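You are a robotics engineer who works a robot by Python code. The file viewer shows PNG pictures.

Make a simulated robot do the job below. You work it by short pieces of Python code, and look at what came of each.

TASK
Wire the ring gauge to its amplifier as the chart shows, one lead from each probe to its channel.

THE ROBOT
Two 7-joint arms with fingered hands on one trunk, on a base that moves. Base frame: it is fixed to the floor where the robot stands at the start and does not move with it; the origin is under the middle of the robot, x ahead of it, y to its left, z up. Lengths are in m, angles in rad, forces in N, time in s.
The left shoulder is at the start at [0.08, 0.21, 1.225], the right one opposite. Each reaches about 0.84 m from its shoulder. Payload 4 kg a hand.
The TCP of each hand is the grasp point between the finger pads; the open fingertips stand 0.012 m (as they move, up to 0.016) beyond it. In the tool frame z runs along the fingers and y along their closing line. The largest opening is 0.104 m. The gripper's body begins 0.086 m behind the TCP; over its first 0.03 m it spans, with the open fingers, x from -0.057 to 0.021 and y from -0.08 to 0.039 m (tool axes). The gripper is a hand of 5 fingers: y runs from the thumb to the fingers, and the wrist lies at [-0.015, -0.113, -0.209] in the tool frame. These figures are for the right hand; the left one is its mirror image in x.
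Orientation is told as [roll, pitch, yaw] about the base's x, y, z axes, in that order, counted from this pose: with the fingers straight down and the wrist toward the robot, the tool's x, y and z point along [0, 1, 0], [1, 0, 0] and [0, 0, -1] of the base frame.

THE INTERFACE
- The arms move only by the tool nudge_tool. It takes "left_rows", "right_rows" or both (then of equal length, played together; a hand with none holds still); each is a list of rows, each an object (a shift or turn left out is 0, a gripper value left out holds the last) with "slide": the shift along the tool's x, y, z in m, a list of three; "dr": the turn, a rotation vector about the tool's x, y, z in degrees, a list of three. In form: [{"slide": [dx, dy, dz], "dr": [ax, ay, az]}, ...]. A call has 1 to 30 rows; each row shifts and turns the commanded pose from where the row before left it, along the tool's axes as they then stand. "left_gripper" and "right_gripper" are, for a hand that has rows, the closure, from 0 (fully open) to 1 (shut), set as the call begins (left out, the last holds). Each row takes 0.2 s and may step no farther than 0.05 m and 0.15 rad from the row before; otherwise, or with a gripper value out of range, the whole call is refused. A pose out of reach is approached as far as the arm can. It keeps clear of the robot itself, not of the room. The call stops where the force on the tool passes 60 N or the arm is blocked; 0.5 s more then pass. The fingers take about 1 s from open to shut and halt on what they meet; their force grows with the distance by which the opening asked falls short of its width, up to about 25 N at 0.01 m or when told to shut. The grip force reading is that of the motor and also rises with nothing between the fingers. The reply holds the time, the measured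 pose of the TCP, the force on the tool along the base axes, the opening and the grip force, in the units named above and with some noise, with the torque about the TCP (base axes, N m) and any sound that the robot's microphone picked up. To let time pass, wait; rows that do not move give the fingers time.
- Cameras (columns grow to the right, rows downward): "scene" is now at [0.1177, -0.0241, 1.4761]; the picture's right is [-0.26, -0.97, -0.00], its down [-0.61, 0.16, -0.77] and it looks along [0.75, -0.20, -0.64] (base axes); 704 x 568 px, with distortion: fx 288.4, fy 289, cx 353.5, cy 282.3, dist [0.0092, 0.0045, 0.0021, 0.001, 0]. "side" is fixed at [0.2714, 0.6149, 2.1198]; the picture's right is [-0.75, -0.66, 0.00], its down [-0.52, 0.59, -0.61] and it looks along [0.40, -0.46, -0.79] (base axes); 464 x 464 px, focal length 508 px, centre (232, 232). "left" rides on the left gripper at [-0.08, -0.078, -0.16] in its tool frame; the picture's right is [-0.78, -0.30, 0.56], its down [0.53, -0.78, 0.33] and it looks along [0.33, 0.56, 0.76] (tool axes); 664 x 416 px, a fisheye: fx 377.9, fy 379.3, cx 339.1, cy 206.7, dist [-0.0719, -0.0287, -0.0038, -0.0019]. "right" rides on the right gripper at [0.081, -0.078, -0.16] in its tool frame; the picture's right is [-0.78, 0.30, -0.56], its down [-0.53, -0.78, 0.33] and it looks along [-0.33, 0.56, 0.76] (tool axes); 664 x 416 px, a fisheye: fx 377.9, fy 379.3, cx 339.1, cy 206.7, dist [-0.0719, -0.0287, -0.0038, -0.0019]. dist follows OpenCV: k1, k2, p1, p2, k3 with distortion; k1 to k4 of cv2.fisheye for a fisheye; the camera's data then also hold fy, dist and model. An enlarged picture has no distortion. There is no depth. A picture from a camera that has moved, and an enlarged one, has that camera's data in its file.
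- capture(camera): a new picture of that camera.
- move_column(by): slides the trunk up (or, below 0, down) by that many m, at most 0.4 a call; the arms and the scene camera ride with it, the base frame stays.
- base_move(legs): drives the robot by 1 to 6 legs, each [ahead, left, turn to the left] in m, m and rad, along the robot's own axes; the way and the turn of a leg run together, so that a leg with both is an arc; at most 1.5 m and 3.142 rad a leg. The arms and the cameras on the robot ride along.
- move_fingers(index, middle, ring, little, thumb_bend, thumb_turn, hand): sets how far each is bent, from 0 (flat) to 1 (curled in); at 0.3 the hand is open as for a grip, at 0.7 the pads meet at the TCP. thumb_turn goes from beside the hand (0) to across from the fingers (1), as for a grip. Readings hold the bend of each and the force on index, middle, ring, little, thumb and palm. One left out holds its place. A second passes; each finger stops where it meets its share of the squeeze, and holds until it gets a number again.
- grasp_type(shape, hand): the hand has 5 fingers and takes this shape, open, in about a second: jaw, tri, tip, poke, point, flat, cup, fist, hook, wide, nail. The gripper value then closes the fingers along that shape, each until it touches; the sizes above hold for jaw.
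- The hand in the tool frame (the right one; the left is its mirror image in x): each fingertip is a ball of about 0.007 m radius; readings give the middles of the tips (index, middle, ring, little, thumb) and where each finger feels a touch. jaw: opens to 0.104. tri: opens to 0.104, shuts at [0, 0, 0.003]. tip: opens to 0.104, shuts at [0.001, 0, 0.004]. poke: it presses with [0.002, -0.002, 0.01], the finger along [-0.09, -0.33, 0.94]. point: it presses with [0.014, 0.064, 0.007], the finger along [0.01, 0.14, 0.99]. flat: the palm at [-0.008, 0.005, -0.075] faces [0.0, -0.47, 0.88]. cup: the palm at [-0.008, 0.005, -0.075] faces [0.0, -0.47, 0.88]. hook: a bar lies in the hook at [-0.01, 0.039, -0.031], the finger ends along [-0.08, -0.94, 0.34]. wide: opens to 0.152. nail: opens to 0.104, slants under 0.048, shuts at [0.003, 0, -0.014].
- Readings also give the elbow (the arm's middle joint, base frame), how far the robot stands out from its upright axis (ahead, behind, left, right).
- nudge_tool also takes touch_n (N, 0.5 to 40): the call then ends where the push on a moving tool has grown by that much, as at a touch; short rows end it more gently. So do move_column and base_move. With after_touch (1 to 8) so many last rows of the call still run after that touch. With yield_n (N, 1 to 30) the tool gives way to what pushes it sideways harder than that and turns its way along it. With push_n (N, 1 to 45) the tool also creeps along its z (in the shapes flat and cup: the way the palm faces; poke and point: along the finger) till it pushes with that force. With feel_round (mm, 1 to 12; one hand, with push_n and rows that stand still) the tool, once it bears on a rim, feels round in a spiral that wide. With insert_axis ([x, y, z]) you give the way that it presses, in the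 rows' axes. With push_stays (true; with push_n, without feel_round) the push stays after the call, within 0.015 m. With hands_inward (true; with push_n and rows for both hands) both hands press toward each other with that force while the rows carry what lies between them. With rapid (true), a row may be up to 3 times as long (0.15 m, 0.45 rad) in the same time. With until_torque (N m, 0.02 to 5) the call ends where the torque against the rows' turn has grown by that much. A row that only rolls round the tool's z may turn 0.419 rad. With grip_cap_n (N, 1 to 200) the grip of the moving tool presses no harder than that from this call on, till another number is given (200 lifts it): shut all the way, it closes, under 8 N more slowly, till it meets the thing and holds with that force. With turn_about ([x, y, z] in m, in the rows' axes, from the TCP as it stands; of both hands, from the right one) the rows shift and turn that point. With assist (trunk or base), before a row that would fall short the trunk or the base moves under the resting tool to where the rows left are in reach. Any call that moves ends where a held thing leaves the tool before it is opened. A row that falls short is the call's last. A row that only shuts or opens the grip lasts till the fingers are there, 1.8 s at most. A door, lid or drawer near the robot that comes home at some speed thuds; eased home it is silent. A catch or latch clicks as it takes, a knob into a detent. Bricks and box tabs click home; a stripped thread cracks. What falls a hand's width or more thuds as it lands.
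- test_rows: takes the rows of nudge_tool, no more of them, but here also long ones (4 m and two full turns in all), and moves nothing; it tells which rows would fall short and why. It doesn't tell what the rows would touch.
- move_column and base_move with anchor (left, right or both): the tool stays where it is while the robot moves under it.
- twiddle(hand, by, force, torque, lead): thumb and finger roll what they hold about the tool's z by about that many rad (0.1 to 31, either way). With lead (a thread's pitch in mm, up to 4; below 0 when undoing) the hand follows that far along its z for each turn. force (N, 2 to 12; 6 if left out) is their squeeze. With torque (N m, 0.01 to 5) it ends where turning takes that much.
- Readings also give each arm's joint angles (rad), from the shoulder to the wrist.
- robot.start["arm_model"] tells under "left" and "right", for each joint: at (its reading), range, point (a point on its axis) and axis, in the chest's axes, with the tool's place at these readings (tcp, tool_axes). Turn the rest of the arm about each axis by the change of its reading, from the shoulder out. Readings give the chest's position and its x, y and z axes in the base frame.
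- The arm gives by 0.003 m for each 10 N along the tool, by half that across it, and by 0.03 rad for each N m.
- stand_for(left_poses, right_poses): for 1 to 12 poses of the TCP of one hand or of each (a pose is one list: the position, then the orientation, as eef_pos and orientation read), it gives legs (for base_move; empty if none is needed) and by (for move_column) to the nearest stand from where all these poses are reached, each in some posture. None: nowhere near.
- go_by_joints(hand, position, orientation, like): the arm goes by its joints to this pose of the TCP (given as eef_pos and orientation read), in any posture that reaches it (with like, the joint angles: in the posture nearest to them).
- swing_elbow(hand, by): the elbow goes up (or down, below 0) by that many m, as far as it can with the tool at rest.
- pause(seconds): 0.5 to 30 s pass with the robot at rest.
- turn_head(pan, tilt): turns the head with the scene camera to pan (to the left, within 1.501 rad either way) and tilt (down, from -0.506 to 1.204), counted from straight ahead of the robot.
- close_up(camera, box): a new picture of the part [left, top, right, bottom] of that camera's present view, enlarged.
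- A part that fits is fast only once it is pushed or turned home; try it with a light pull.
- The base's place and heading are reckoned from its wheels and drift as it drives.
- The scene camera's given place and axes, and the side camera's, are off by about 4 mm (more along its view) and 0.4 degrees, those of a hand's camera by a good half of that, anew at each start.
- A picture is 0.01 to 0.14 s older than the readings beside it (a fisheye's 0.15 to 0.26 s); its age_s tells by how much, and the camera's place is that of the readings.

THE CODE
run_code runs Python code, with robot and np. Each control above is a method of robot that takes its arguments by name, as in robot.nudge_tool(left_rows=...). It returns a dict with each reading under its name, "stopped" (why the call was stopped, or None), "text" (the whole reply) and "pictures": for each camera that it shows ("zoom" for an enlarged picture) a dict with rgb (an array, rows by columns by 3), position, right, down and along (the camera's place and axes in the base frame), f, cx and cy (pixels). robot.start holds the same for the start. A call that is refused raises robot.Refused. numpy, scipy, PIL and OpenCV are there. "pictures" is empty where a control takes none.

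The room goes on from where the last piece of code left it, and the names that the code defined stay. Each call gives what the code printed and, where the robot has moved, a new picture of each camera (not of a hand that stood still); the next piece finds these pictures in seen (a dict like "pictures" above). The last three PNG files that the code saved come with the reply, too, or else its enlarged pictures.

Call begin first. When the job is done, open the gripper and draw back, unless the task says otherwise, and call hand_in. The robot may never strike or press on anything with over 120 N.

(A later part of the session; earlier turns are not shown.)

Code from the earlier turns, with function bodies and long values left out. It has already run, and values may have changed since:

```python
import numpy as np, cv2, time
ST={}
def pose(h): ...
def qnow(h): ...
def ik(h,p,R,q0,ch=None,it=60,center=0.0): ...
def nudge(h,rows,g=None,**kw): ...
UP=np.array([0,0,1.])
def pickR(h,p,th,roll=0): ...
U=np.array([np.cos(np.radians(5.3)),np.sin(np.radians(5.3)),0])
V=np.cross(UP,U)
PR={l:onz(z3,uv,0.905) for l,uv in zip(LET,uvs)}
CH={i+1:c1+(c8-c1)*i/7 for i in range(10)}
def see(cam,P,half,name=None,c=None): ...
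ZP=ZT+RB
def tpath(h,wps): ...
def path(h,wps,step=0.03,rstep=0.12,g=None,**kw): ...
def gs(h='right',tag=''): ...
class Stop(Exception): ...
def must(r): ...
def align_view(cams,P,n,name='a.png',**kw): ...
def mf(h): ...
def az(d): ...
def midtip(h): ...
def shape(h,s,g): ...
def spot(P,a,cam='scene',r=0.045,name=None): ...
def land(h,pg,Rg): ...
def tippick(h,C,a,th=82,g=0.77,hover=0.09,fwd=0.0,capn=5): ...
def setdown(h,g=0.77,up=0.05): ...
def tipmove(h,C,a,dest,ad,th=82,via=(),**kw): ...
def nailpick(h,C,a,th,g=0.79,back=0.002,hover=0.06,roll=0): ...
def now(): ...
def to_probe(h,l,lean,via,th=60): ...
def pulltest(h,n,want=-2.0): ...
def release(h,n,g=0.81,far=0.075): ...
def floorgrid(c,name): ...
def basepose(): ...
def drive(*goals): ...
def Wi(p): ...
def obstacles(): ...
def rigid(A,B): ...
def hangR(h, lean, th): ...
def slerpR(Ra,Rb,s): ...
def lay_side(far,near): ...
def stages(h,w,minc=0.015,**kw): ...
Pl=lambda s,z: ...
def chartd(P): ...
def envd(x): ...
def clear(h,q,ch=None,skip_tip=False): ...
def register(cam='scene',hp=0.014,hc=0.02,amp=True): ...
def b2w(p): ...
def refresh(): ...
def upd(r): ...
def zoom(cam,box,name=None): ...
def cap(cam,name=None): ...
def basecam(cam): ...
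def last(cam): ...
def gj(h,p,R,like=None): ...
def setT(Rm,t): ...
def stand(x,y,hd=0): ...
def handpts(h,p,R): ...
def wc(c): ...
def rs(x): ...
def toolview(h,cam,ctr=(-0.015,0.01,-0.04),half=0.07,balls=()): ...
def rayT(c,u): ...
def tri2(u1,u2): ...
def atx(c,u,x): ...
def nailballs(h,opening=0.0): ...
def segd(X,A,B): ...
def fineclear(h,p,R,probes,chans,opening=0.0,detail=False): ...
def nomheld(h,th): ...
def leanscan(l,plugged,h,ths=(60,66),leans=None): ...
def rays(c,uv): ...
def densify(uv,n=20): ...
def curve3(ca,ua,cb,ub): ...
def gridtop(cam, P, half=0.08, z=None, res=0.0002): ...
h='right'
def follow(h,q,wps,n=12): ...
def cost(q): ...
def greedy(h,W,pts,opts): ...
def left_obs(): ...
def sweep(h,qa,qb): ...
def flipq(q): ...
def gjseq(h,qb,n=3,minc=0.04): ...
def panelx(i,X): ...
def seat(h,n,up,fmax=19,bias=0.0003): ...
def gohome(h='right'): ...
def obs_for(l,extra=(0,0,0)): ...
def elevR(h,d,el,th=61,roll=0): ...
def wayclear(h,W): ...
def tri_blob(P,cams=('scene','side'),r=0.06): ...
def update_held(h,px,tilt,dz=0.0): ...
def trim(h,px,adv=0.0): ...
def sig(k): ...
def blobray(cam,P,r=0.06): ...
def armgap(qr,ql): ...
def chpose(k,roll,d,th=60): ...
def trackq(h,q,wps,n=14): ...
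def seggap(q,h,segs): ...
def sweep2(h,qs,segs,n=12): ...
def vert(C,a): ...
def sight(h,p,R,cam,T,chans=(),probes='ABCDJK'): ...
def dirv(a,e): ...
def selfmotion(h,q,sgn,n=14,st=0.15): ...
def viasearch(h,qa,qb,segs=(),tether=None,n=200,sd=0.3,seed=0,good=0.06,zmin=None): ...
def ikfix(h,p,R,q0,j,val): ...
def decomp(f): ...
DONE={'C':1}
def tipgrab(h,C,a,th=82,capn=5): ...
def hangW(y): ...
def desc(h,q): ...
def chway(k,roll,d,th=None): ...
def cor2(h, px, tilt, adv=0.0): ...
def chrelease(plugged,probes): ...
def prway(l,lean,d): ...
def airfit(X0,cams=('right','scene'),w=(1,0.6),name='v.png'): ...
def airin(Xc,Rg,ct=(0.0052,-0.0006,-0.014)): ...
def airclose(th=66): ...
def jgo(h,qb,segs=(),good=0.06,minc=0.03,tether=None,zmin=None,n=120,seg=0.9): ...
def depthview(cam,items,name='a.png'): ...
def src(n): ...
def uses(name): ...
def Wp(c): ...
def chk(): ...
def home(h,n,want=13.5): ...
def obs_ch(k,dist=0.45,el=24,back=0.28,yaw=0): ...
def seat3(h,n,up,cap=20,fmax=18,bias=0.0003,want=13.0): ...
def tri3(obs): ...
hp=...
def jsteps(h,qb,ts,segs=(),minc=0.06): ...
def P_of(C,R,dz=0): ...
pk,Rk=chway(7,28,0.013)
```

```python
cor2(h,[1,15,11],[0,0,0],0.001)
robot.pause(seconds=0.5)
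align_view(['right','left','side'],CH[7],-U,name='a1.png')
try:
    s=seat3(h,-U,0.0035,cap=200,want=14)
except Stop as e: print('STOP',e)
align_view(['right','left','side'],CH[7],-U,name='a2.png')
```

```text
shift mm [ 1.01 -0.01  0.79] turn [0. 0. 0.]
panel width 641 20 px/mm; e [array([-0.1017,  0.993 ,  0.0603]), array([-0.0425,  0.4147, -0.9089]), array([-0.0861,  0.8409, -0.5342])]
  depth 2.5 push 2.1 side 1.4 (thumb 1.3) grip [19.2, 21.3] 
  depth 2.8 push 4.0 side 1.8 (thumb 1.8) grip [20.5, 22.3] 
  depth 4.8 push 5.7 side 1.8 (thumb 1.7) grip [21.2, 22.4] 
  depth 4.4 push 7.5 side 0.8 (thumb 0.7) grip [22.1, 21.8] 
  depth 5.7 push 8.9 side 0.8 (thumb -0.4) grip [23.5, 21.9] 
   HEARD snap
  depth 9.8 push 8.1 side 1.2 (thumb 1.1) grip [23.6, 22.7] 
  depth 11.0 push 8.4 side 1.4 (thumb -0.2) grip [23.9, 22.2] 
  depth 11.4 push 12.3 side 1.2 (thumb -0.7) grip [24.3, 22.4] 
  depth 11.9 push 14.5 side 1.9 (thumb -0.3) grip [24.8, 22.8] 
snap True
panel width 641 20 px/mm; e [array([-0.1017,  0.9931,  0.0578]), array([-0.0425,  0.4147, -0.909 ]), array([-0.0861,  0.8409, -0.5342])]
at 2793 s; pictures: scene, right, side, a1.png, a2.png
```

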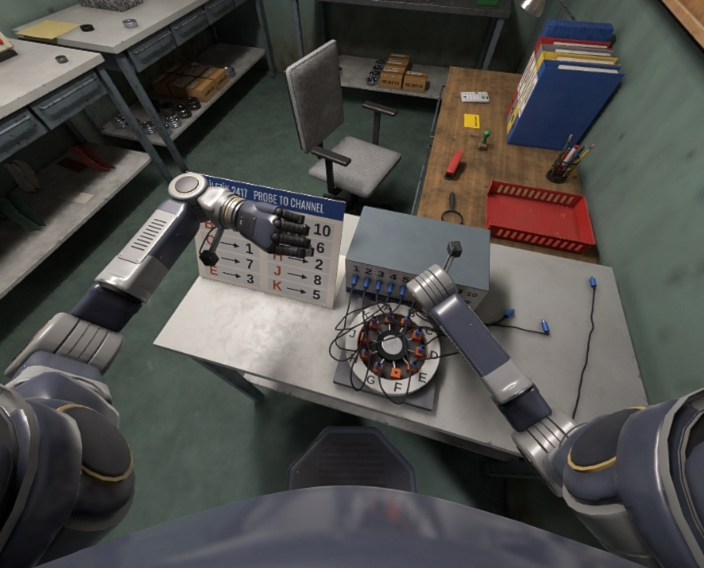

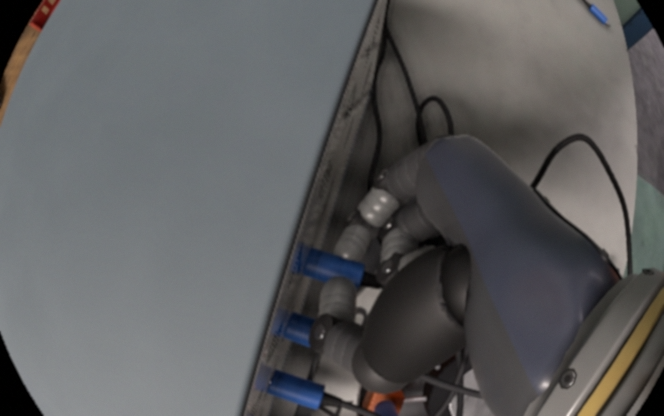

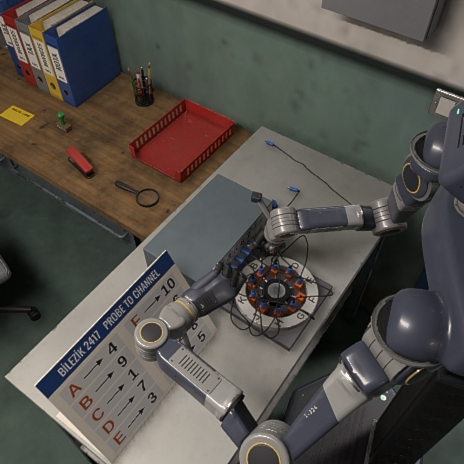

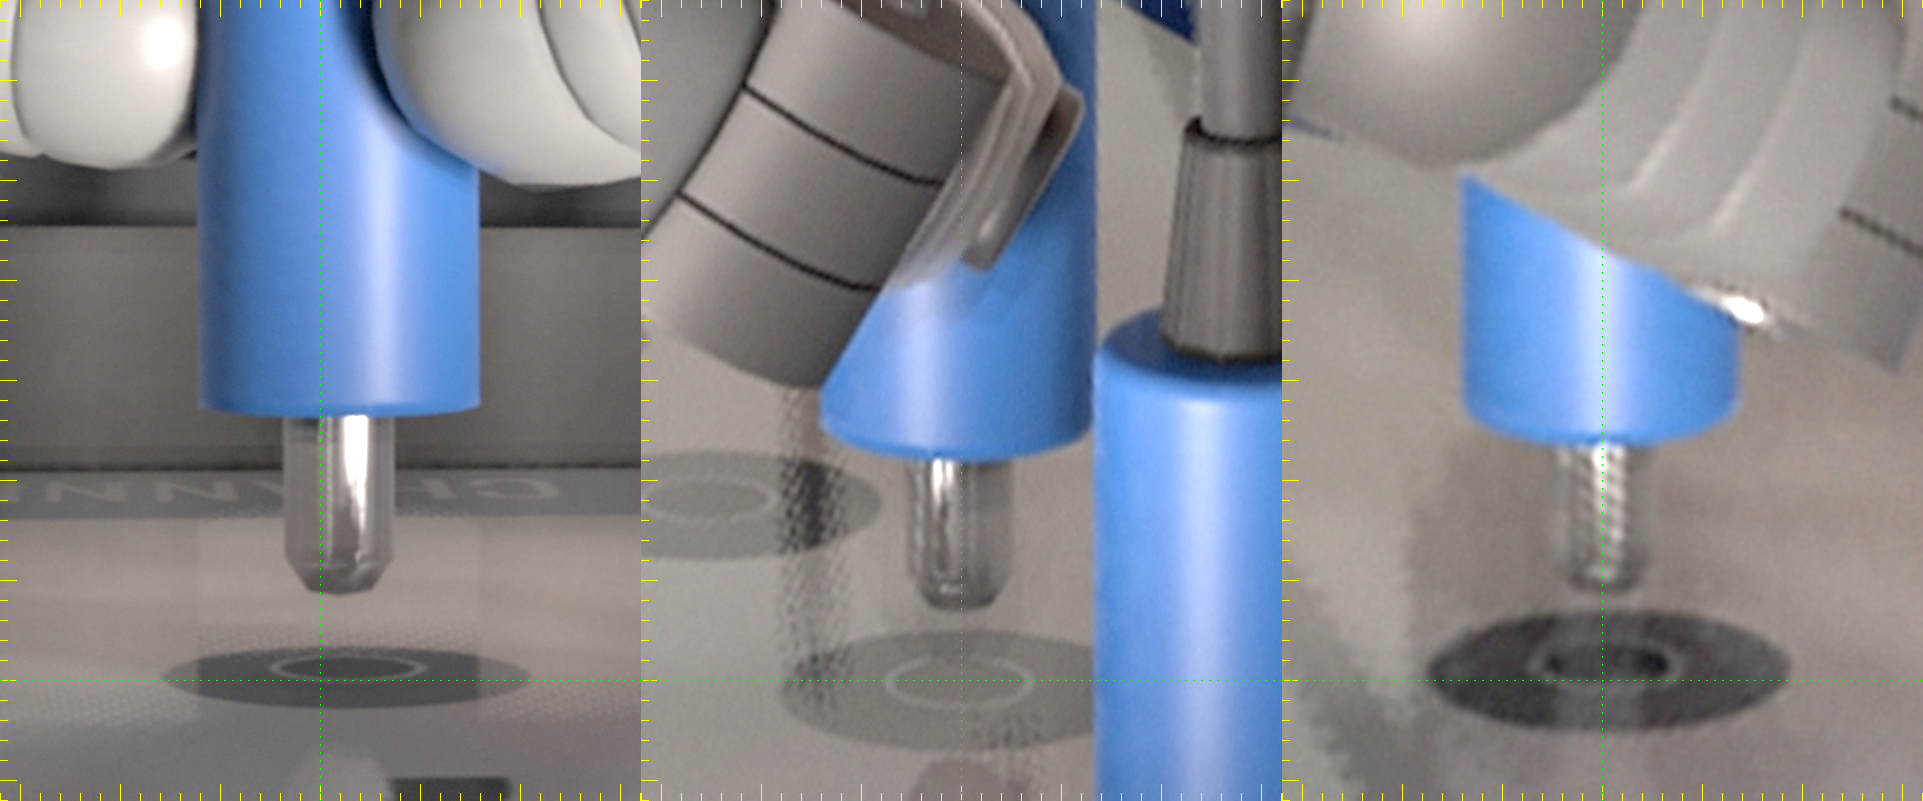

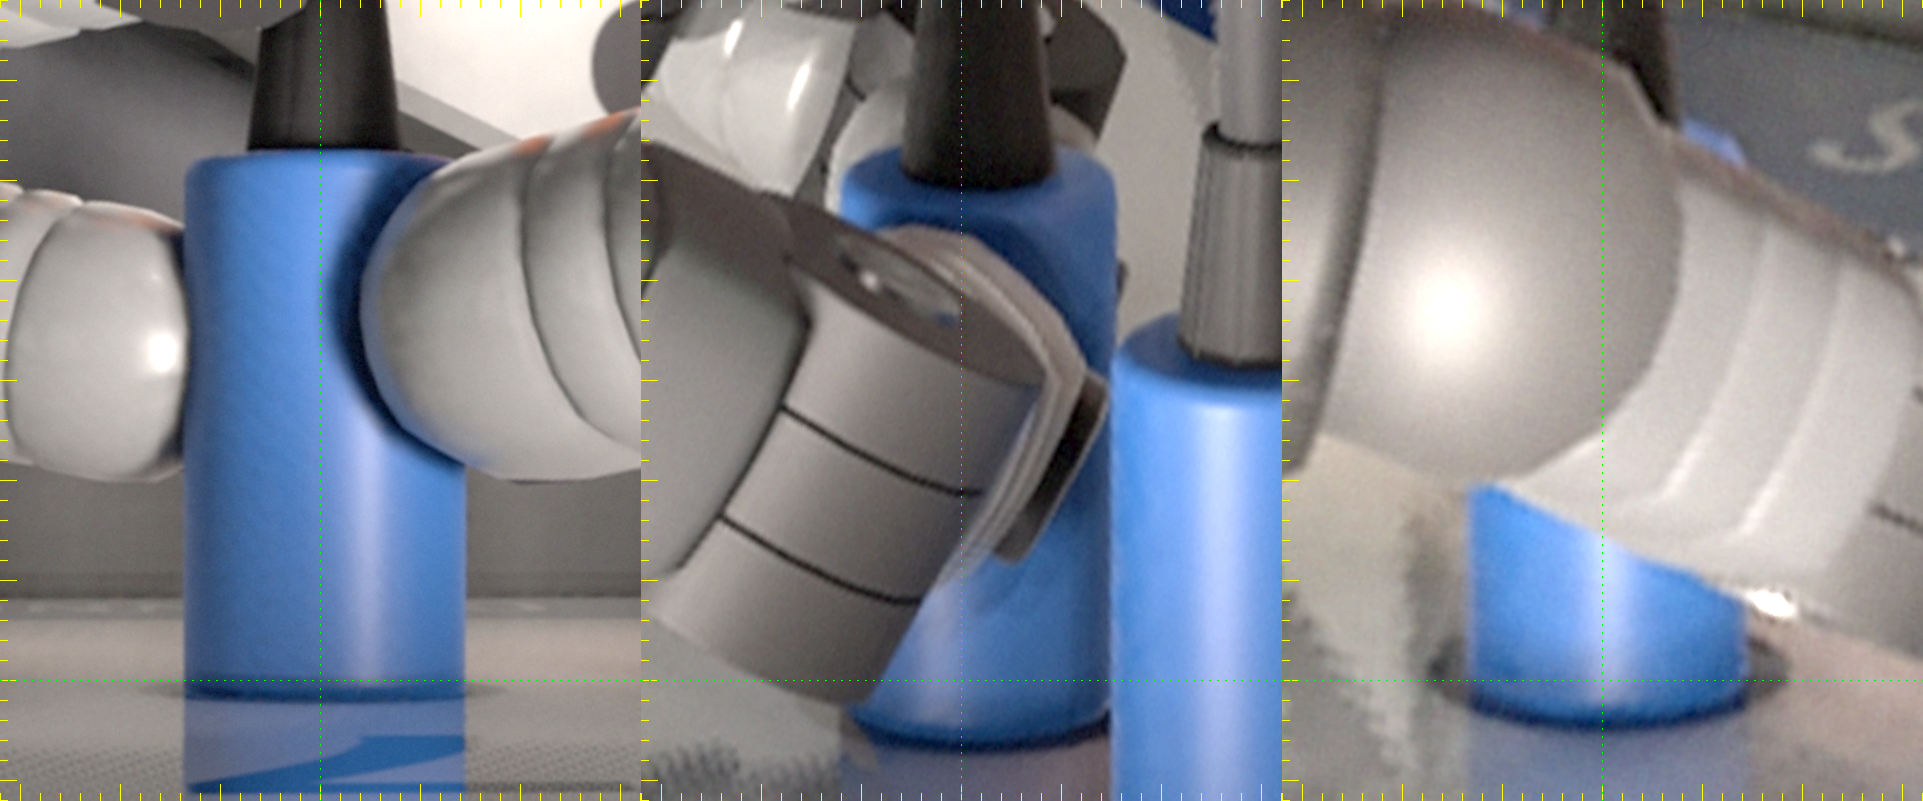

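```python
try:
    chrelease([1,2,3,4,5,6],'ABCDEGHJK')
    DONE['D']=7
except Stop as e: print('STOP',e)
print(pose(h)[0],qnow(h),mf(h))
```

```text
pull -1.4 N after 0.4 mm
every row is in reach [(0.0161, 'amp', 0), (0.0281, 'amp', 0), (0.0582, 'amp', 0)]
right at [ 0.7615 -0.1116  1.0386] err mm 1.9 F [0.08 0.21 0.1 ] gap 0.0195 q [ 1.03  0.56 -1.52  2.1   0.17 -2.    2.72] stop: None
[ 0.7615 -0.1116  1.0386] [ 1.026  0.555 -1.517  2.101  0.169 -2.002  2.716] [0.08 0.21 0.1 ]
at 2804 s; pictures: scene, right, side
```

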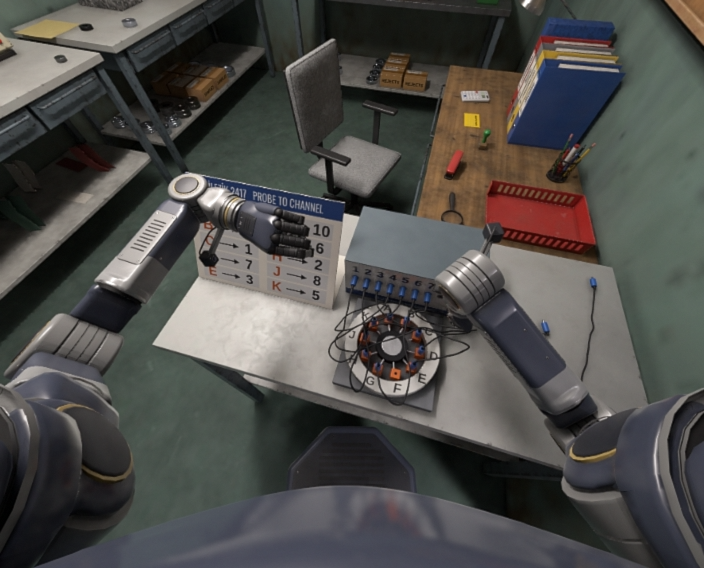

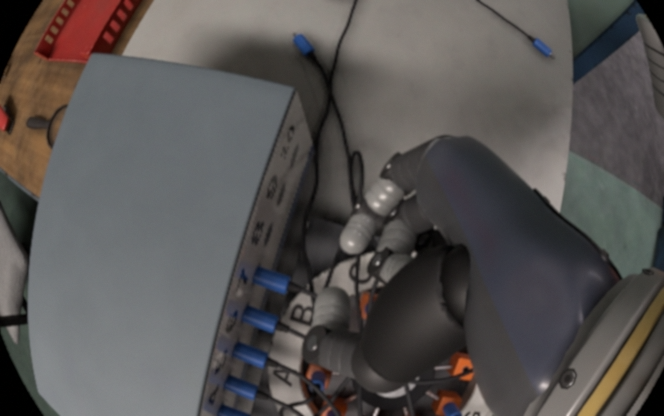

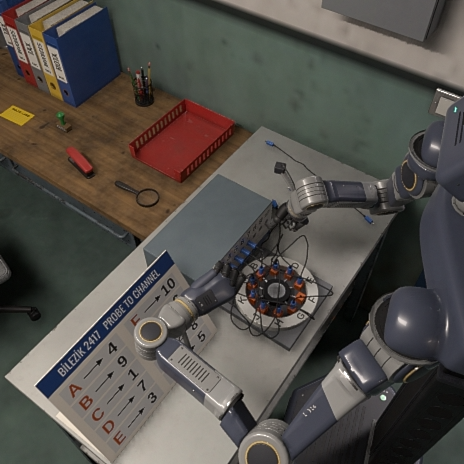

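```python
import inspect
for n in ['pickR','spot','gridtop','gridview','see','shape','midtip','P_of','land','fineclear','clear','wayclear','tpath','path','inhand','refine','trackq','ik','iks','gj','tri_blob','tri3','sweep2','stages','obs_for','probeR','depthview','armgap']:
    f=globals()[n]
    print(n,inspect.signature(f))
for n in ['spot','pickR','P_of','shape','fineclear','clear','inhand','tpath']:
    src(n)
print(hp)
```

```text
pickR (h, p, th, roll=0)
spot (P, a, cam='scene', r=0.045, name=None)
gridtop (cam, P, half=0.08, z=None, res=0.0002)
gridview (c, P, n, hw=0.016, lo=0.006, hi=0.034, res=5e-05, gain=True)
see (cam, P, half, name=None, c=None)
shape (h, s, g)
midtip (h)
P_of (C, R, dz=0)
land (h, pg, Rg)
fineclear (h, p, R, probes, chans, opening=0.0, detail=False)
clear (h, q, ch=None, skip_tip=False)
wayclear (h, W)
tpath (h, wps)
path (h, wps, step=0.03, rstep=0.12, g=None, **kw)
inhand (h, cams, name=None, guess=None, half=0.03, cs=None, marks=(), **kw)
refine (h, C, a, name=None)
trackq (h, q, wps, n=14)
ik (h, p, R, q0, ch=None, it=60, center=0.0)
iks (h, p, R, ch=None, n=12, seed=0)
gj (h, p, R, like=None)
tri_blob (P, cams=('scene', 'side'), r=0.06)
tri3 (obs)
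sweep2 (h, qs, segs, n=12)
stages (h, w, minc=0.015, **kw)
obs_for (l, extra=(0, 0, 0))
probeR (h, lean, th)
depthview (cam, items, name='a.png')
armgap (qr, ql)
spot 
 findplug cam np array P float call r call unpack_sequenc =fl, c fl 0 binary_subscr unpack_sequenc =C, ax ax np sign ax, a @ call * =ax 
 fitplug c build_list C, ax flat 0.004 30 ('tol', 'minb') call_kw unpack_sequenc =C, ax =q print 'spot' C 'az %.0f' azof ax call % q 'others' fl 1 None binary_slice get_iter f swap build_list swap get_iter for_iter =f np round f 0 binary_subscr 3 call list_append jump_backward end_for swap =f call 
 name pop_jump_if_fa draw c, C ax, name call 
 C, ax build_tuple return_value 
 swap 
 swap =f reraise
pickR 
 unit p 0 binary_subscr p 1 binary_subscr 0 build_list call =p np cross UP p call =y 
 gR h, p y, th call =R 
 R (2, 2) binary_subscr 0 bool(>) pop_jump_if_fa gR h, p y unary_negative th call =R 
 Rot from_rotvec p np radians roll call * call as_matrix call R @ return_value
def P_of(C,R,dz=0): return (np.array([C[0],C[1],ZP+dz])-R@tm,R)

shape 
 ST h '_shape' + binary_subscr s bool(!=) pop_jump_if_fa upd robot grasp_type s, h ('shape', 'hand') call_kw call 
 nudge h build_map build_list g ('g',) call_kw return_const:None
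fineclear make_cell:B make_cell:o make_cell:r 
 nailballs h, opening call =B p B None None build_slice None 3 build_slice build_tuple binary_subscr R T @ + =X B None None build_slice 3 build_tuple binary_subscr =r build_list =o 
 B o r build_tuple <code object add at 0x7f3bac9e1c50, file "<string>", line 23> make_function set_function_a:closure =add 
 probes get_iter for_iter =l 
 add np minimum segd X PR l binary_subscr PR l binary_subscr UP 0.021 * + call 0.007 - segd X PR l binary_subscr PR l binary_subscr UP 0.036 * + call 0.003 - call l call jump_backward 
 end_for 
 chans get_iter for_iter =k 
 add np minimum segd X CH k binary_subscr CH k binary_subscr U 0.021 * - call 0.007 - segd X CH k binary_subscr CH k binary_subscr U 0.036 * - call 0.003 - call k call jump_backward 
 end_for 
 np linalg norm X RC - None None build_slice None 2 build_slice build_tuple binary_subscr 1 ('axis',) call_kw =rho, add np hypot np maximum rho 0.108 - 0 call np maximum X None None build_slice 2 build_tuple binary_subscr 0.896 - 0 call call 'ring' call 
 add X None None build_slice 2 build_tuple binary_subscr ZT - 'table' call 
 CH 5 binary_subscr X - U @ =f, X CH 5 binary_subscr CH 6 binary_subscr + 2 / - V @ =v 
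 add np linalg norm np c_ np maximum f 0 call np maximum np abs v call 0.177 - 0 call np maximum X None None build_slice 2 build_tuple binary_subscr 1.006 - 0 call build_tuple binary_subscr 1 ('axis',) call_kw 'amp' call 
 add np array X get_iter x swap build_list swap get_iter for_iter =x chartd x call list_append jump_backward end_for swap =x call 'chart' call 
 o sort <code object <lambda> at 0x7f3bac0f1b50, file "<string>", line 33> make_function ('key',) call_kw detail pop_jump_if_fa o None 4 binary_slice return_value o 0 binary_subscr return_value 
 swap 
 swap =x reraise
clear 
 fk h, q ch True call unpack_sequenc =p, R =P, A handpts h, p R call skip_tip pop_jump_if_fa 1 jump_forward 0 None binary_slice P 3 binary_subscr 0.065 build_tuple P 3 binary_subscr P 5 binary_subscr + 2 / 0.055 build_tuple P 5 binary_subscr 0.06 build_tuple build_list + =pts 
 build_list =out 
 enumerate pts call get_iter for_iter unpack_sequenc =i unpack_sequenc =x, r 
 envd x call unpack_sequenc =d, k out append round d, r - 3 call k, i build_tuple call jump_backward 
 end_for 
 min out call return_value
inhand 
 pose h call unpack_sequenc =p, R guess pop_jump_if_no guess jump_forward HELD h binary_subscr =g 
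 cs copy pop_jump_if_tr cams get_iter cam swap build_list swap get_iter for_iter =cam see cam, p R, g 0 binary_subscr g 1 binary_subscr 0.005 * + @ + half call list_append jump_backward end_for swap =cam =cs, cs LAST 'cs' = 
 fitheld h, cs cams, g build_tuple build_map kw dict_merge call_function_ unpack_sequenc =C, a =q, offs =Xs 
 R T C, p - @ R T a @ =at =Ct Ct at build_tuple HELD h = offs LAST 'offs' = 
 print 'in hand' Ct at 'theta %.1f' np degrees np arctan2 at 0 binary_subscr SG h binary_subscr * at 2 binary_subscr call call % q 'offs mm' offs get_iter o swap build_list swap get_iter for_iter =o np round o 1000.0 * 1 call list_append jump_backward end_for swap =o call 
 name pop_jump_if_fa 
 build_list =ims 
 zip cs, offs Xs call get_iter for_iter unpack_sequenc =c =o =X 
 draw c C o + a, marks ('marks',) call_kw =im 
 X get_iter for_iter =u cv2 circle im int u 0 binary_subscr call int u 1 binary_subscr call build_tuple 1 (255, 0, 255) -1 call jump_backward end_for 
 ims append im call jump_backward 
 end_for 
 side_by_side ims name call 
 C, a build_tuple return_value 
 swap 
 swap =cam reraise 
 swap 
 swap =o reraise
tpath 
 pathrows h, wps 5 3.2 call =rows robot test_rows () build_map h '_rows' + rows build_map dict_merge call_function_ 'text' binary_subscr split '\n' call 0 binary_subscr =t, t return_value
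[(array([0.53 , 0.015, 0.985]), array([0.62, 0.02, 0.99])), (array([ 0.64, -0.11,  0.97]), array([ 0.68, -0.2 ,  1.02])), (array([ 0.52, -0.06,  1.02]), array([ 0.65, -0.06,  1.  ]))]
at 2804 s; pictures: none, as the robot has not moved
```

```python
p,R=pose(h)
Rl=pickR(h,az(10),80,0)
W=[(p+UP*0.05,R),(np.array([0.78,-0.27,1.10]),slerpR(R,Rl,0.6)),(np.array([0.80,-0.33,1.04]),Rl)]
print(tpath(h,W))
print(trackq(h,qnow(h),W))
```

```text
right hand would fall short: row 1 (row 1: joint 6, 7 at its end (1 is at the shoulder); short by 0.018 m and 0.0 rad; another posture of the arm reaches the last pose; with assist the robot looks for a place from which the rows are in reach)
(None, 0.002906332839356866)
at 2804 s; pictures: scene, side
```

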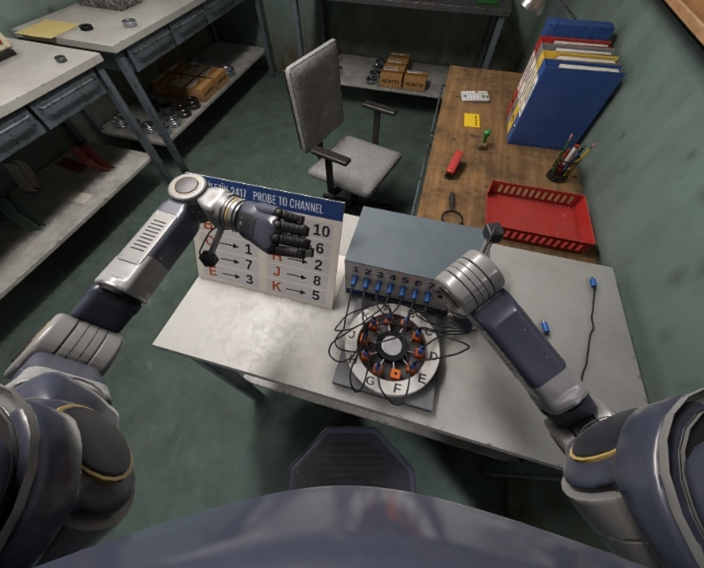

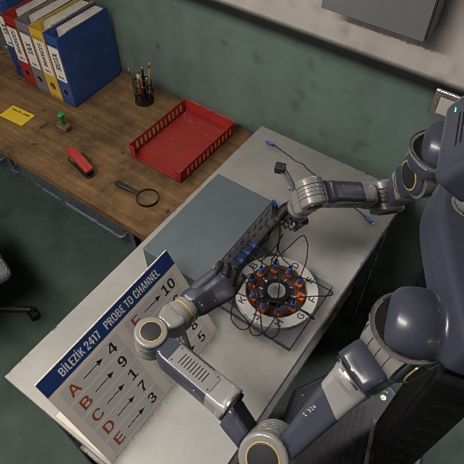

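```python
p,R=pose(h)
for th in (55,62,70,80,90):
  for a_ in (10,30):
    Rl=pickR(h,az(a_),th,0)
    W=[(p+UP*0.02+U*0.01-V*0.02,slerpR(R,Rl,0.4)),(np.array([0.79,-0.25,1.07]),slerpR(R,Rl,0.8)),(np.array([0.80,-0.33,1.02]),Rl)]
    print(th,a_,tpath(h,W)[:110],trackq(h,qnow(h),W))
print([ (j['range']) for j in robot.start['arm_model']['right']['joints']] if 'joints' in robot.start['arm_model']['right'] else robot.start['arm_model']['right'])
```

```text
55 10 right hand would fall short: row 1 (row 1: joint 6, 7 at its end (1 is at the shoulder); short by 0.008 m and  (None, 0.0026074412014672867)
55 30 every row is in reach ([array([ 1.04,  0.79, -1.68,  2.14,  0.21, -1.98,  2.72]), array([ 1.68,  0.93, -1.95,  2.27,  0.09, -1.6 ,  2.31]), array([ 1.78,  1.33, -2.29,  2.12, -0.02, -1.11,  2.63])], 0.03)
62 10 right hand would fall short: row 1 (row 1: joint 6, 7 at its end (1 is at the shoulder); short by 0.007 m and  (None, 0.0026873879330896154)
62 30 every row is in reach ([array([ 0.99,  0.91, -1.68,  2.12,  0.37, -1.98,  2.8 ]), array([ 1.61,  0.84, -1.81,  2.24,  0.13, -1.73,  2.14]), array([ 1.72,  1.32, -2.19,  2.11,  0.16, -1.22,  2.47])], 0.03)
70 10 right hand would fall short: row 1 (row 1: joint 6, 7 at its end (1 is at the shoulder); short by 0.007 m and  (None, 0.002579931334579608)
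70 30 every row is in reach ([array([ 0.96,  1.  , -1.67,  2.09,  0.51, -1.97,  2.84]), array([ 1.39,  1.22, -1.84,  2.19,  0.5 , -1.72,  2.45]), array([ 1.64,  1.3 , -2.09,  2.08,  0.32, -1.35,  2.31])], 0.03)
80 10 every row is in reach (None, 0.0021522967909319373)
80 30 every row is in reach ([array([ 0.92,  1.08, -1.65,  2.05,  0.65, -1.96,  2.85]), array([ 1.24,  1.45, -1.86,  2.11,  0.79, -1.69,  2.53]), array([ 1.49,  1.35, -2.01,  2.02,  0.52, -1.49,  2.22])], 0.03)
90 10 every row is in reach (None, 0.0021648401919824676)
90 30 every row is in reach ([array([ 0.88,  1.23, -1.69,  2.  ,  0.85, -1.89,  2.91]), array([ 1.13,  1.57, -1.88,  2.02,  1.  , -1.67,  2.5 ]), array([ 1.33,  1.44, -2.  ,  1.92,  0.73, -1.57,  2.18])], 0.03)
{'at': [0.90513, 1.14127, -0.49724, 1.74463, 0.84317, -1.96768, 0.14172], 'range': [[-1.8675, 1.8675], [-1.15192, 2.16421], [-2.56563, 2.56563], [0.03491, 2.56563], [-2.86234, 2.86234], [-2.00713, 2.00713], [-3.00197, 3.00197]], 'point': [[0.0764, -0.2084, 0.0706], [0.0766, -0.2085, 0.0006], [0.1272, -0.2729, -0.0367], [0.2334, -0.4233, -0.1396], [0.2675, -0.3967, -0.0517], [0.368, -0.3699, 0.1238], [0.4104, -0.3699, 0.0681]], 'axis': [[0.0028, -0.0012, -1.0], [-0.7865, -0.6176, -0.0015], [0.5627, -0.7155, -0.414], [-0.5698, -0.6985, 0.4329], [0.4926, 0.1313, 0.8603], [0.1122, -0.9899, 0.0869], [0.6055, -0.0012, -0.7959]], 'slides': [False, False, False, False, False, False, False], 'tcp': [0.4825, -0.3552, -0.0849], 'tool_axes': [[0.0002, 1.0, -0.0013], [1.0, -0.0002, 0.0046], [0.0046, -0.0013, -1.0]]}
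at 2804 s; pictures: scene, side
```

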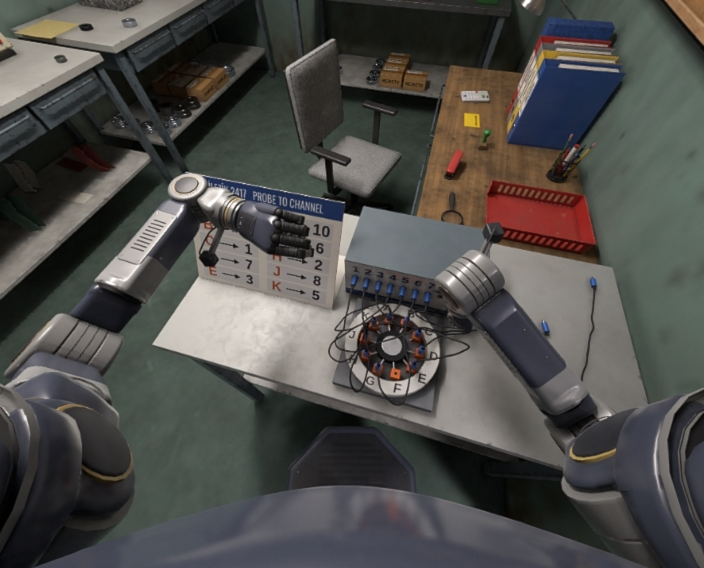

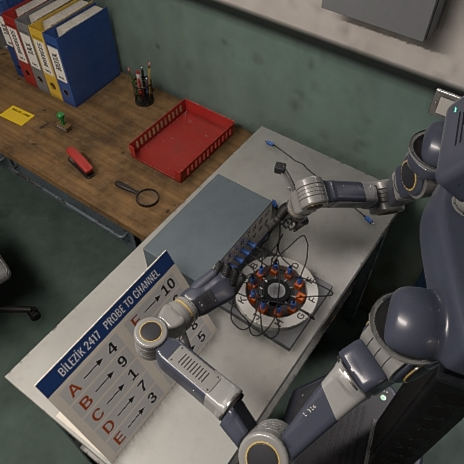

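```python
p,R=pose(h)
Rl=pickR(h,az(30),80,0)
W=[(p+UP*0.025-V*0.02,slerpR(R,Rl,0.4)),(np.array([0.77,-0.22,1.09]),slerpR(R,Rl,0.8)),(np.array([0.78,-0.33,1.05]),Rl)]
print(tpath(h,W)); print([fineclear(h,*w,'ABCDEGHJK',range(1,8),0.02) for w in W])
try: must(path(h,W,step=0.012,touch_n=3))
except Stop as e: print('STOP',e)
for c in ['right','scene','side']: basecam(c)
im=gridtop('scene',np.array([0.80,-0.28,ZP]),half=0.2,res=0.0004)
print(type(im))
```

```text
every row is in reach
[(0.0726, 'amp', 0), (0.1049, 'amp', 0), (0.1196, 'amp', 4)]
right at [ 0.779  -0.3294  1.0528] err mm 3.0 F [-0.45  0.46 -0.2 ] gap 0.0195 q [ 1.52  1.49 -2.    2.15  0.63 -1.52  2.28] stop: None
<class 'numpy.ndarray'>
at 2815 s; pictures: scene, right, side, 3940_zoom.png
```

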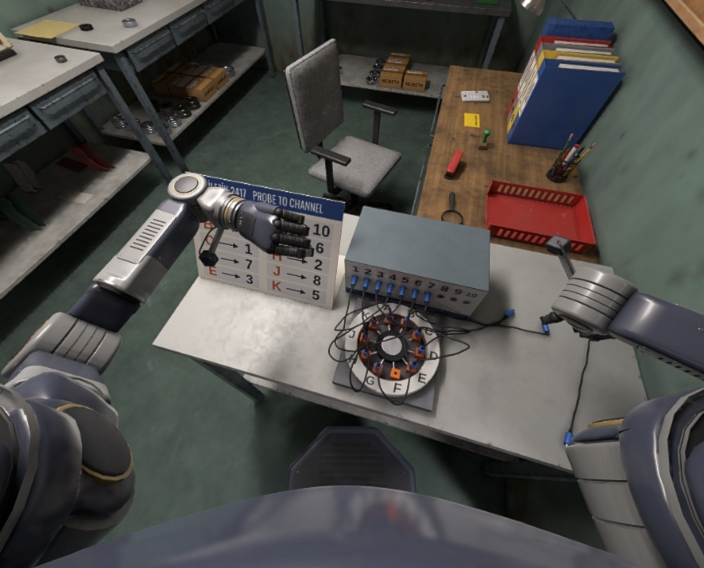

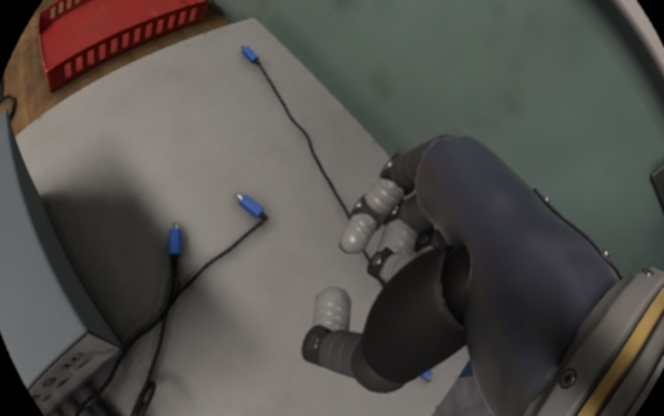

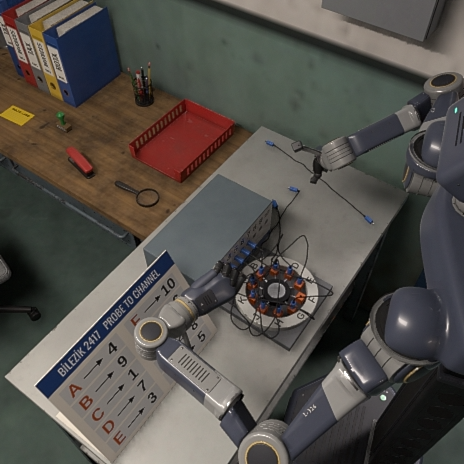

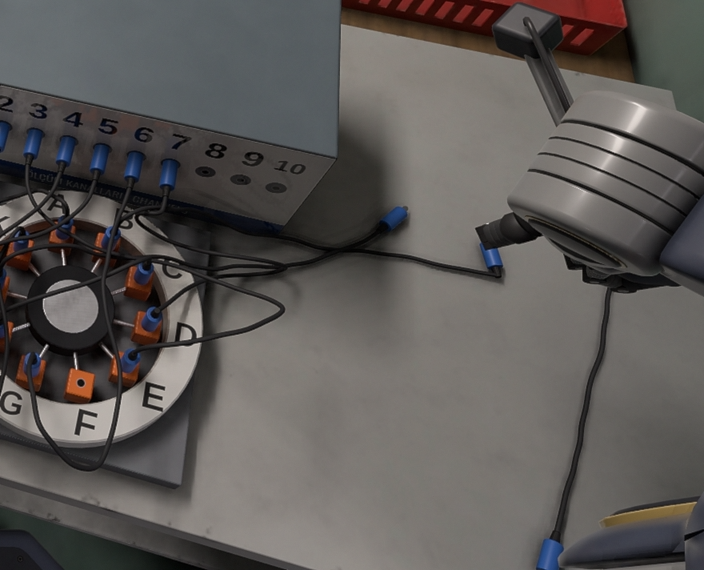

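```python
c=see('scene',np.array([0.76,-0.13,0.92]),0.16,name='a.png')
c=see('left',np.array([0.76,-0.10,0.92]),0.15,name='b.png')
c=see('right',np.array([0.84,-0.27,0.87]),0.11,name='c.png')
```

```text
at 2815 s; pictures: a.png, b.png, c.png
```

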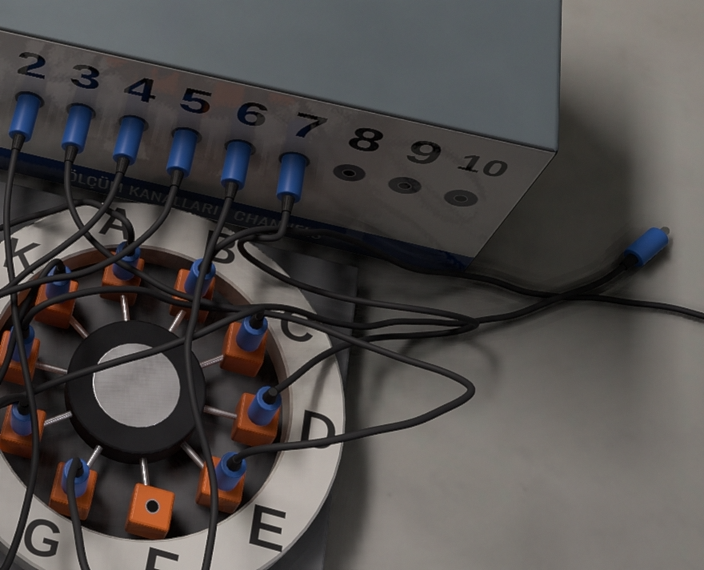

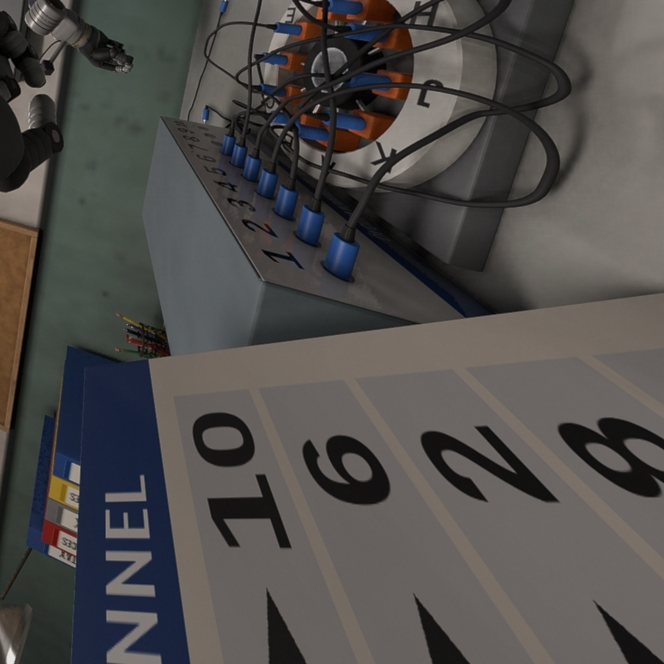

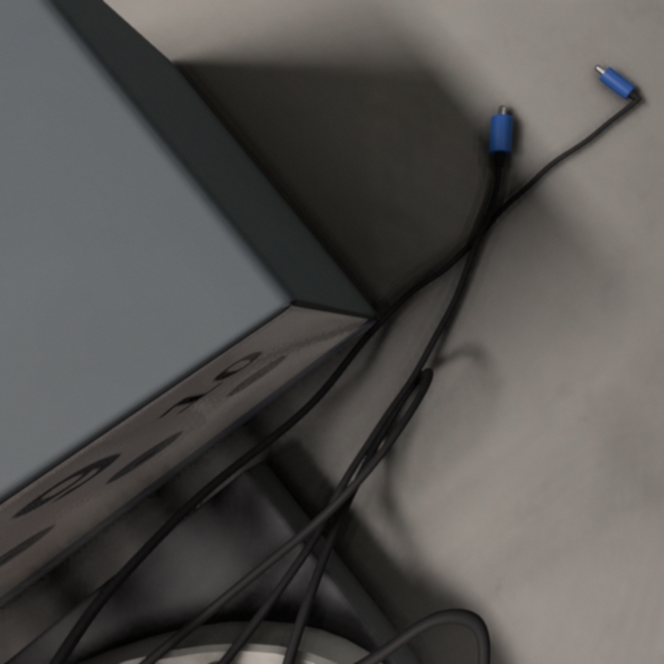

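```python
CJ,aJ=spot(np.array([0.888,-0.313,ZP]),az(335),'right',0.04)
CB,aB=spot(np.array([0.883,-0.409,ZP]),az(18),'right',0.04)
print(PR['J'],PR['B'])
q0=qnow(h)
mt=midtip(h); print(mt)
for C in ([0.81,-0.31],[0.80,-0.33],[0.82,-0.29]):
  for a_ in (340,355,10,25,40):
    Rg=pickR(h,az(a_),63); pg=np.array([C[0],C[1],ZP])-Rg@mt
    r=ik(h,pg,Rg,q0)
    print(C,a_,r, clear(h,r[0],skip_tip=True) if r[0] is not None else None)
```

```text
spot [ 0.8908 -0.3116  0.8575] az 328 [(184, 0.57)] others []
spot [ 0.8846 -0.4059  0.8575] az 19 [(192, 0.84)] others []
[0.6621 0.0345 0.8955] [ 0.7378 -0.0506  0.8954]
[ 0.0029 -0.0006 -0.0141]
[0.81, -0.31] 340 (array([ 1.1472,  0.6455, -1.8211,  1.2801,  0.062 , -1.6804,  2.972 ]), 1.1787974612376988e-05) (0.005, 'table', 2)
[0.81, -0.31] 355 (array([ 1.239 ,  0.7964, -2.113 ,  1.4047,  0.1138, -1.5319,  2.972 ]), 9.659353267621455e-05) (0.002, 'amp', 4)
[0.81, -0.31] 10 (array([ 1.3485,  0.8783, -2.2788,  1.4957,  0.0192, -1.3571,  2.8881]), 1.4492759180113168e-05) (0.005, 'table', 2)
[0.81, -0.31] 25 (array([ 1.4731,  0.9397, -2.3839,  1.5483, -0.1155, -1.1413,  2.7679]), 2.2603919649156063e-05) (0.005, 'table', 2)
[0.81, -0.31] 40 (array([ 1.5923,  0.9917, -2.4349,  1.5584, -0.2439, -0.8784,  2.6298]), 6.10617645382311e-05) (0.005, 'table', 2)
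[0.8, -0.33] 340 (array([ 1.2534,  0.6673, -1.9072,  1.3268,  0.0645, -1.6587,  2.972 ]), 6.619394988817046e-06) (0.005, 'table', 2)
[0.8, -0.33] 355 (array([ 1.3273,  0.8196, -2.1749,  1.4426,  0.0989, -1.5034,  2.972 ]), 5.427731880014397e-05) (0.005, 'table', 2)
[0.8, -0.33] 10 (array([ 1.4366,  0.8978, -2.3261,  1.5243, -0.0109, -1.3219,  2.8814]), 1.587365486659389e-05) (0.005, 'table', 2)
[0.8, -0.33] 25 (array([ 1.5575,  0.9602, -2.4212,  1.567 , -0.1498, -1.0975,  2.7618]), 2.9132535006909368e-05) (0.005, 'table', 2)
[0.8, -0.33] 40 (array([ 1.677 ,  1.0082, -2.4584,  1.5675, -0.2808, -0.8251,  2.6186]), 9.230716468157925e-05) (0.005, 'table', 2)
[0.82, -0.29] 340 (array([ 1.0336,  0.6296, -1.7281,  1.2275,  0.0597, -1.6972,  2.972 ]), 2.1330648622399112e-05) (-0.008, 'amp', 4)
[0.82, -0.29] 355 (array([ 1.1452,  0.7773, -2.0469,  1.3609,  0.1291, -1.5555,  2.972 ]), 1.3590605214427914e-06) (-0.011, 'amp', 4)
[0.82, -0.29] 10 (array([ 1.2582,  0.8608, -2.2271,  1.4616,  0.0486, -1.3874,  2.893 ]), 1.5903420643512854e-05) (-0.005, 'amp', 4)
[0.82, -0.29] 25 (array([ 1.3853,  0.9216, -2.3425,  1.524 , -0.0803, -1.1801,  2.7744]), 1.6890772924313588e-05) (0.005, 'table', 2)
[0.82, -0.29] 40 (array([ 1.5063,  0.9753, -2.4055,  1.5438, -0.2062, -0.9261,  2.6387]), 4.3333114635702705e-05) (0.005, 'table', 2)
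at 2815 s; pictures: 3949_zoom.png, 3951_zoom.png
```

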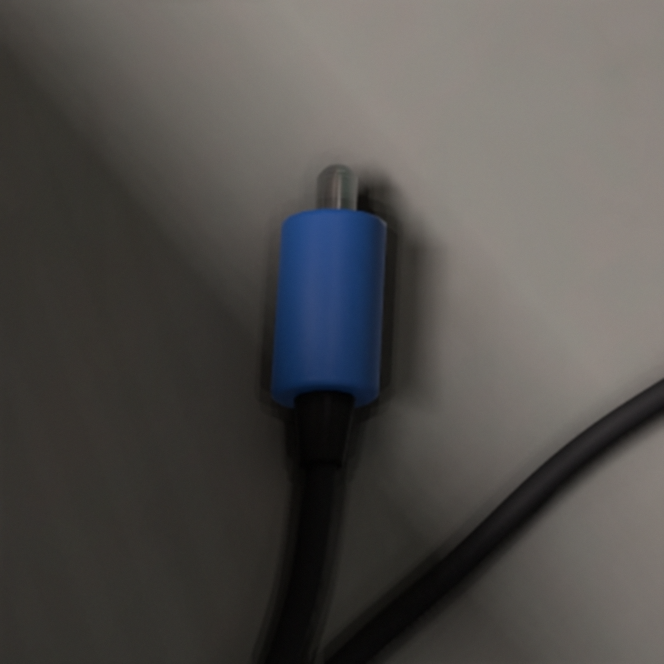

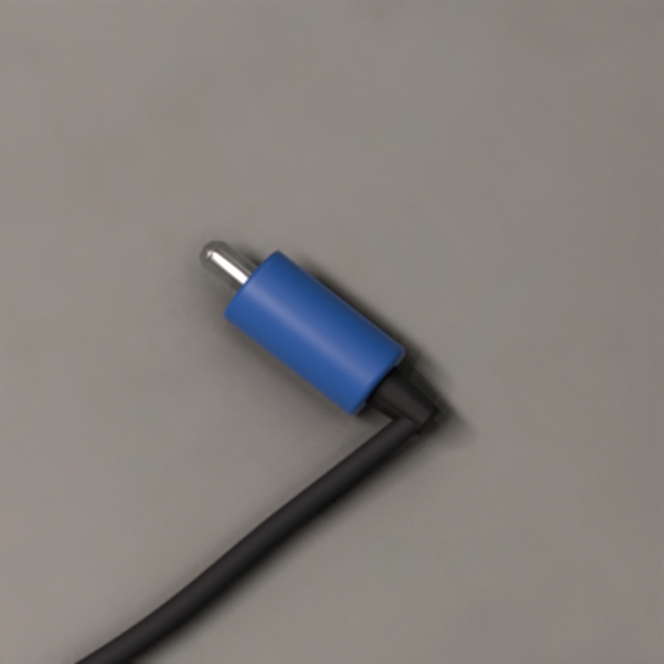

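```python
shape(h,'tip',0.77); nudge(h,[{}]*3); tm=midtip(h); print(tm)
q0=qnow(h)
for th in (82,90,98):
  for rl in (0,5):
    Rg=pickR(h,aJ,th,rl)
    W=[P_of(CJ+np.array([-0.03,-0.02,0]),slerpR(pose(h)[1],Rg,0.7),0.12),P_of(CJ,Rg,0.05),P_of(CJ,Rg,0.0)]
    Rt=pickR(h,az(30),th,rl)
    W2=[P_of(CJ,Rg,0.02),P_of([0.84,-0.315],slerpR(Rg,Rt,0.5),0.02),P_of([0.795,-0.305],Rt,0.012)]
    r=trackq(h,q0,W+W2)
    print(th,rl,tpath(h,W+W2)[:100], None if r[0] is None else (np.round(r[0][2],2),[clear(h,q,skip_tip=True) for q in r[0]]))
print(handpts(h,np.zeros(3),np.eye(3)))
```

```text
[-0.0001 -0.0008  0.0037]
82 0 every row is in reach (array([ 0.64,  0.87, -1.23,  0.68,  0.42, -1.7 ,  2.63]), [(0.074, 'amp', 1), (0.029, 'amp', 3), (0.002, 'amp', 8), (0.021, 'amp', 8), (0.024, 'amp', 8), (0.014, 'amp', 4)])
82 5 every row is in reach (array([ 0.71,  0.79, -1.1 ,  0.79,  0.3 , -1.69,  2.58]), [(0.078, 'amp', 1), (0.035, 'amp', 3), (0.008, 'amp', 8), (0.027, 'amp', 8), (0.035, 'amp', 8), (0.018, 'amp', 4)])
90 0 every row is in reach (array([ 0.6 ,  1.01, -1.51,  0.51,  0.84, -1.64,  2.54]), [(0.077, 'amp', 1), (0.038, 'amp', 3), (0.006, 'amp', 8), (0.024, 'amp', 8), (0.024, 'amp', 8), (-0.003, 'amp', 4)])
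90 5 every row is in reach (array([ 0.7 ,  0.99, -1.49,  0.64,  0.82, -1.62,  2.56]), [(0.081, 'amp', 1), (0.046, 'amp', 3), (0.017, 'amp', 8), (0.036, 'amp', 8), (0.034, 'amp', 8), (0.006, 'amp', 4)])
98 0 every row is in reach (array([ 0.46,  1.05, -1.49,  0.21,  0.98, -1.62,  2.32]), [(0.083, 'amp', 1), (0.049, 'amp', 3), (0.01, 'amp', 8), (0.032, 'amp', 8), (0.021, 'amp', 4), (-0.015, 'amp', 4)])
98 5 every row is in reach (array([ 0.6 ,  1.05, -1.55,  0.41,  1.02, -1.6 ,  2.37]), [(0.086, 'amp', 1), (0.054, 'amp', 3), (0.023, 'amp', 8), (0.044, 'amp', 8), (0.035, 'amp', 4), (-0.007, 'amp', 4)])
[(array([0.   , 0.   , 0.004]), 0.008), (array([ 0.006,  0.035, -0.07 ]), 0.016), (array([ 0.   , -0.045, -0.07 ]), 0.018), (array([-0.045,  0.02 , -0.05 ]), 0.012), (array([-0.015, -0.03 , -0.11 ]), 0.04), (array([ 0.081, -0.078, -0.16 ]), 0.028), (array([-0.015, -0.113, -0.209]), 0.05)]
at 2819 s; pictures: scene, right, side
```

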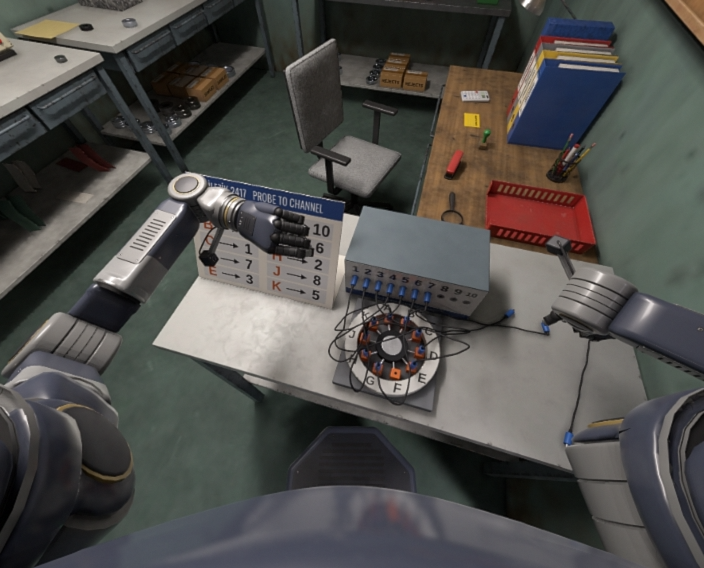

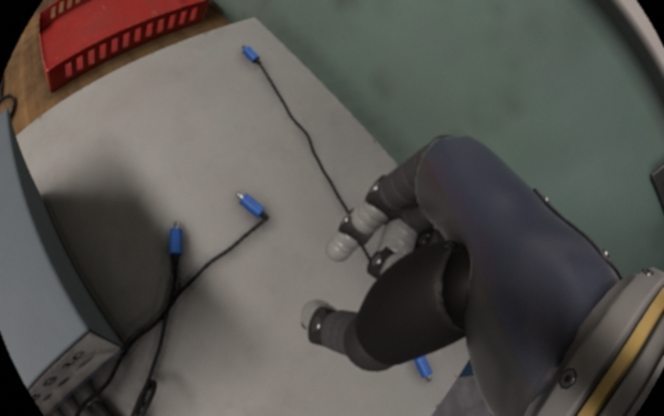

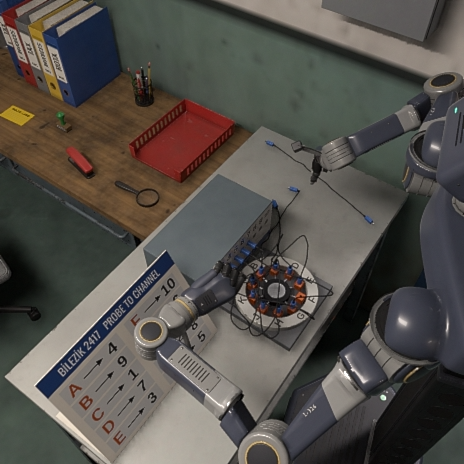

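```python
Rg=pickR(h,az(333),87,7)
W=[P_of(CJ+np.array([-0.03,-0.02,0]),slerpR(pose(h)[1],Rg,0.7),0.12),P_of(CJ,Rg,0.04)]
r=trackq(h,qnow(h),W+[P_of(CJ,Rg,0)]); print([clear(h,q,skip_tip=True) for q in r[0]])
must(path(h,W,step=0.015,rstep=0.1,touch_n=3))
basecam('right')
CJ,aJ=spot(CJ,aJ,'right',0.035,name='a.png')
print(clear(h,qnow(h),skip_tip=True))
```

```text
[(0.082, 'amp', 1), (0.046, 'amp', 3), (0.02, 'amp', 8)]
right at [ 0.8901 -0.3144  0.9008] err mm 1.8 F [-0.55 -0.56  0.7 ] gap 0.0242 q [ 0.87  1.09 -1.68  0.96  0.91 -1.65  2.65] stop: None
spot [ 0.8908 -0.3112  0.8575] az 326 [(200, 0.43)] others []
(0.045, 'amp', 3)
at 2827 s; pictures: scene, right, side, a.png
```

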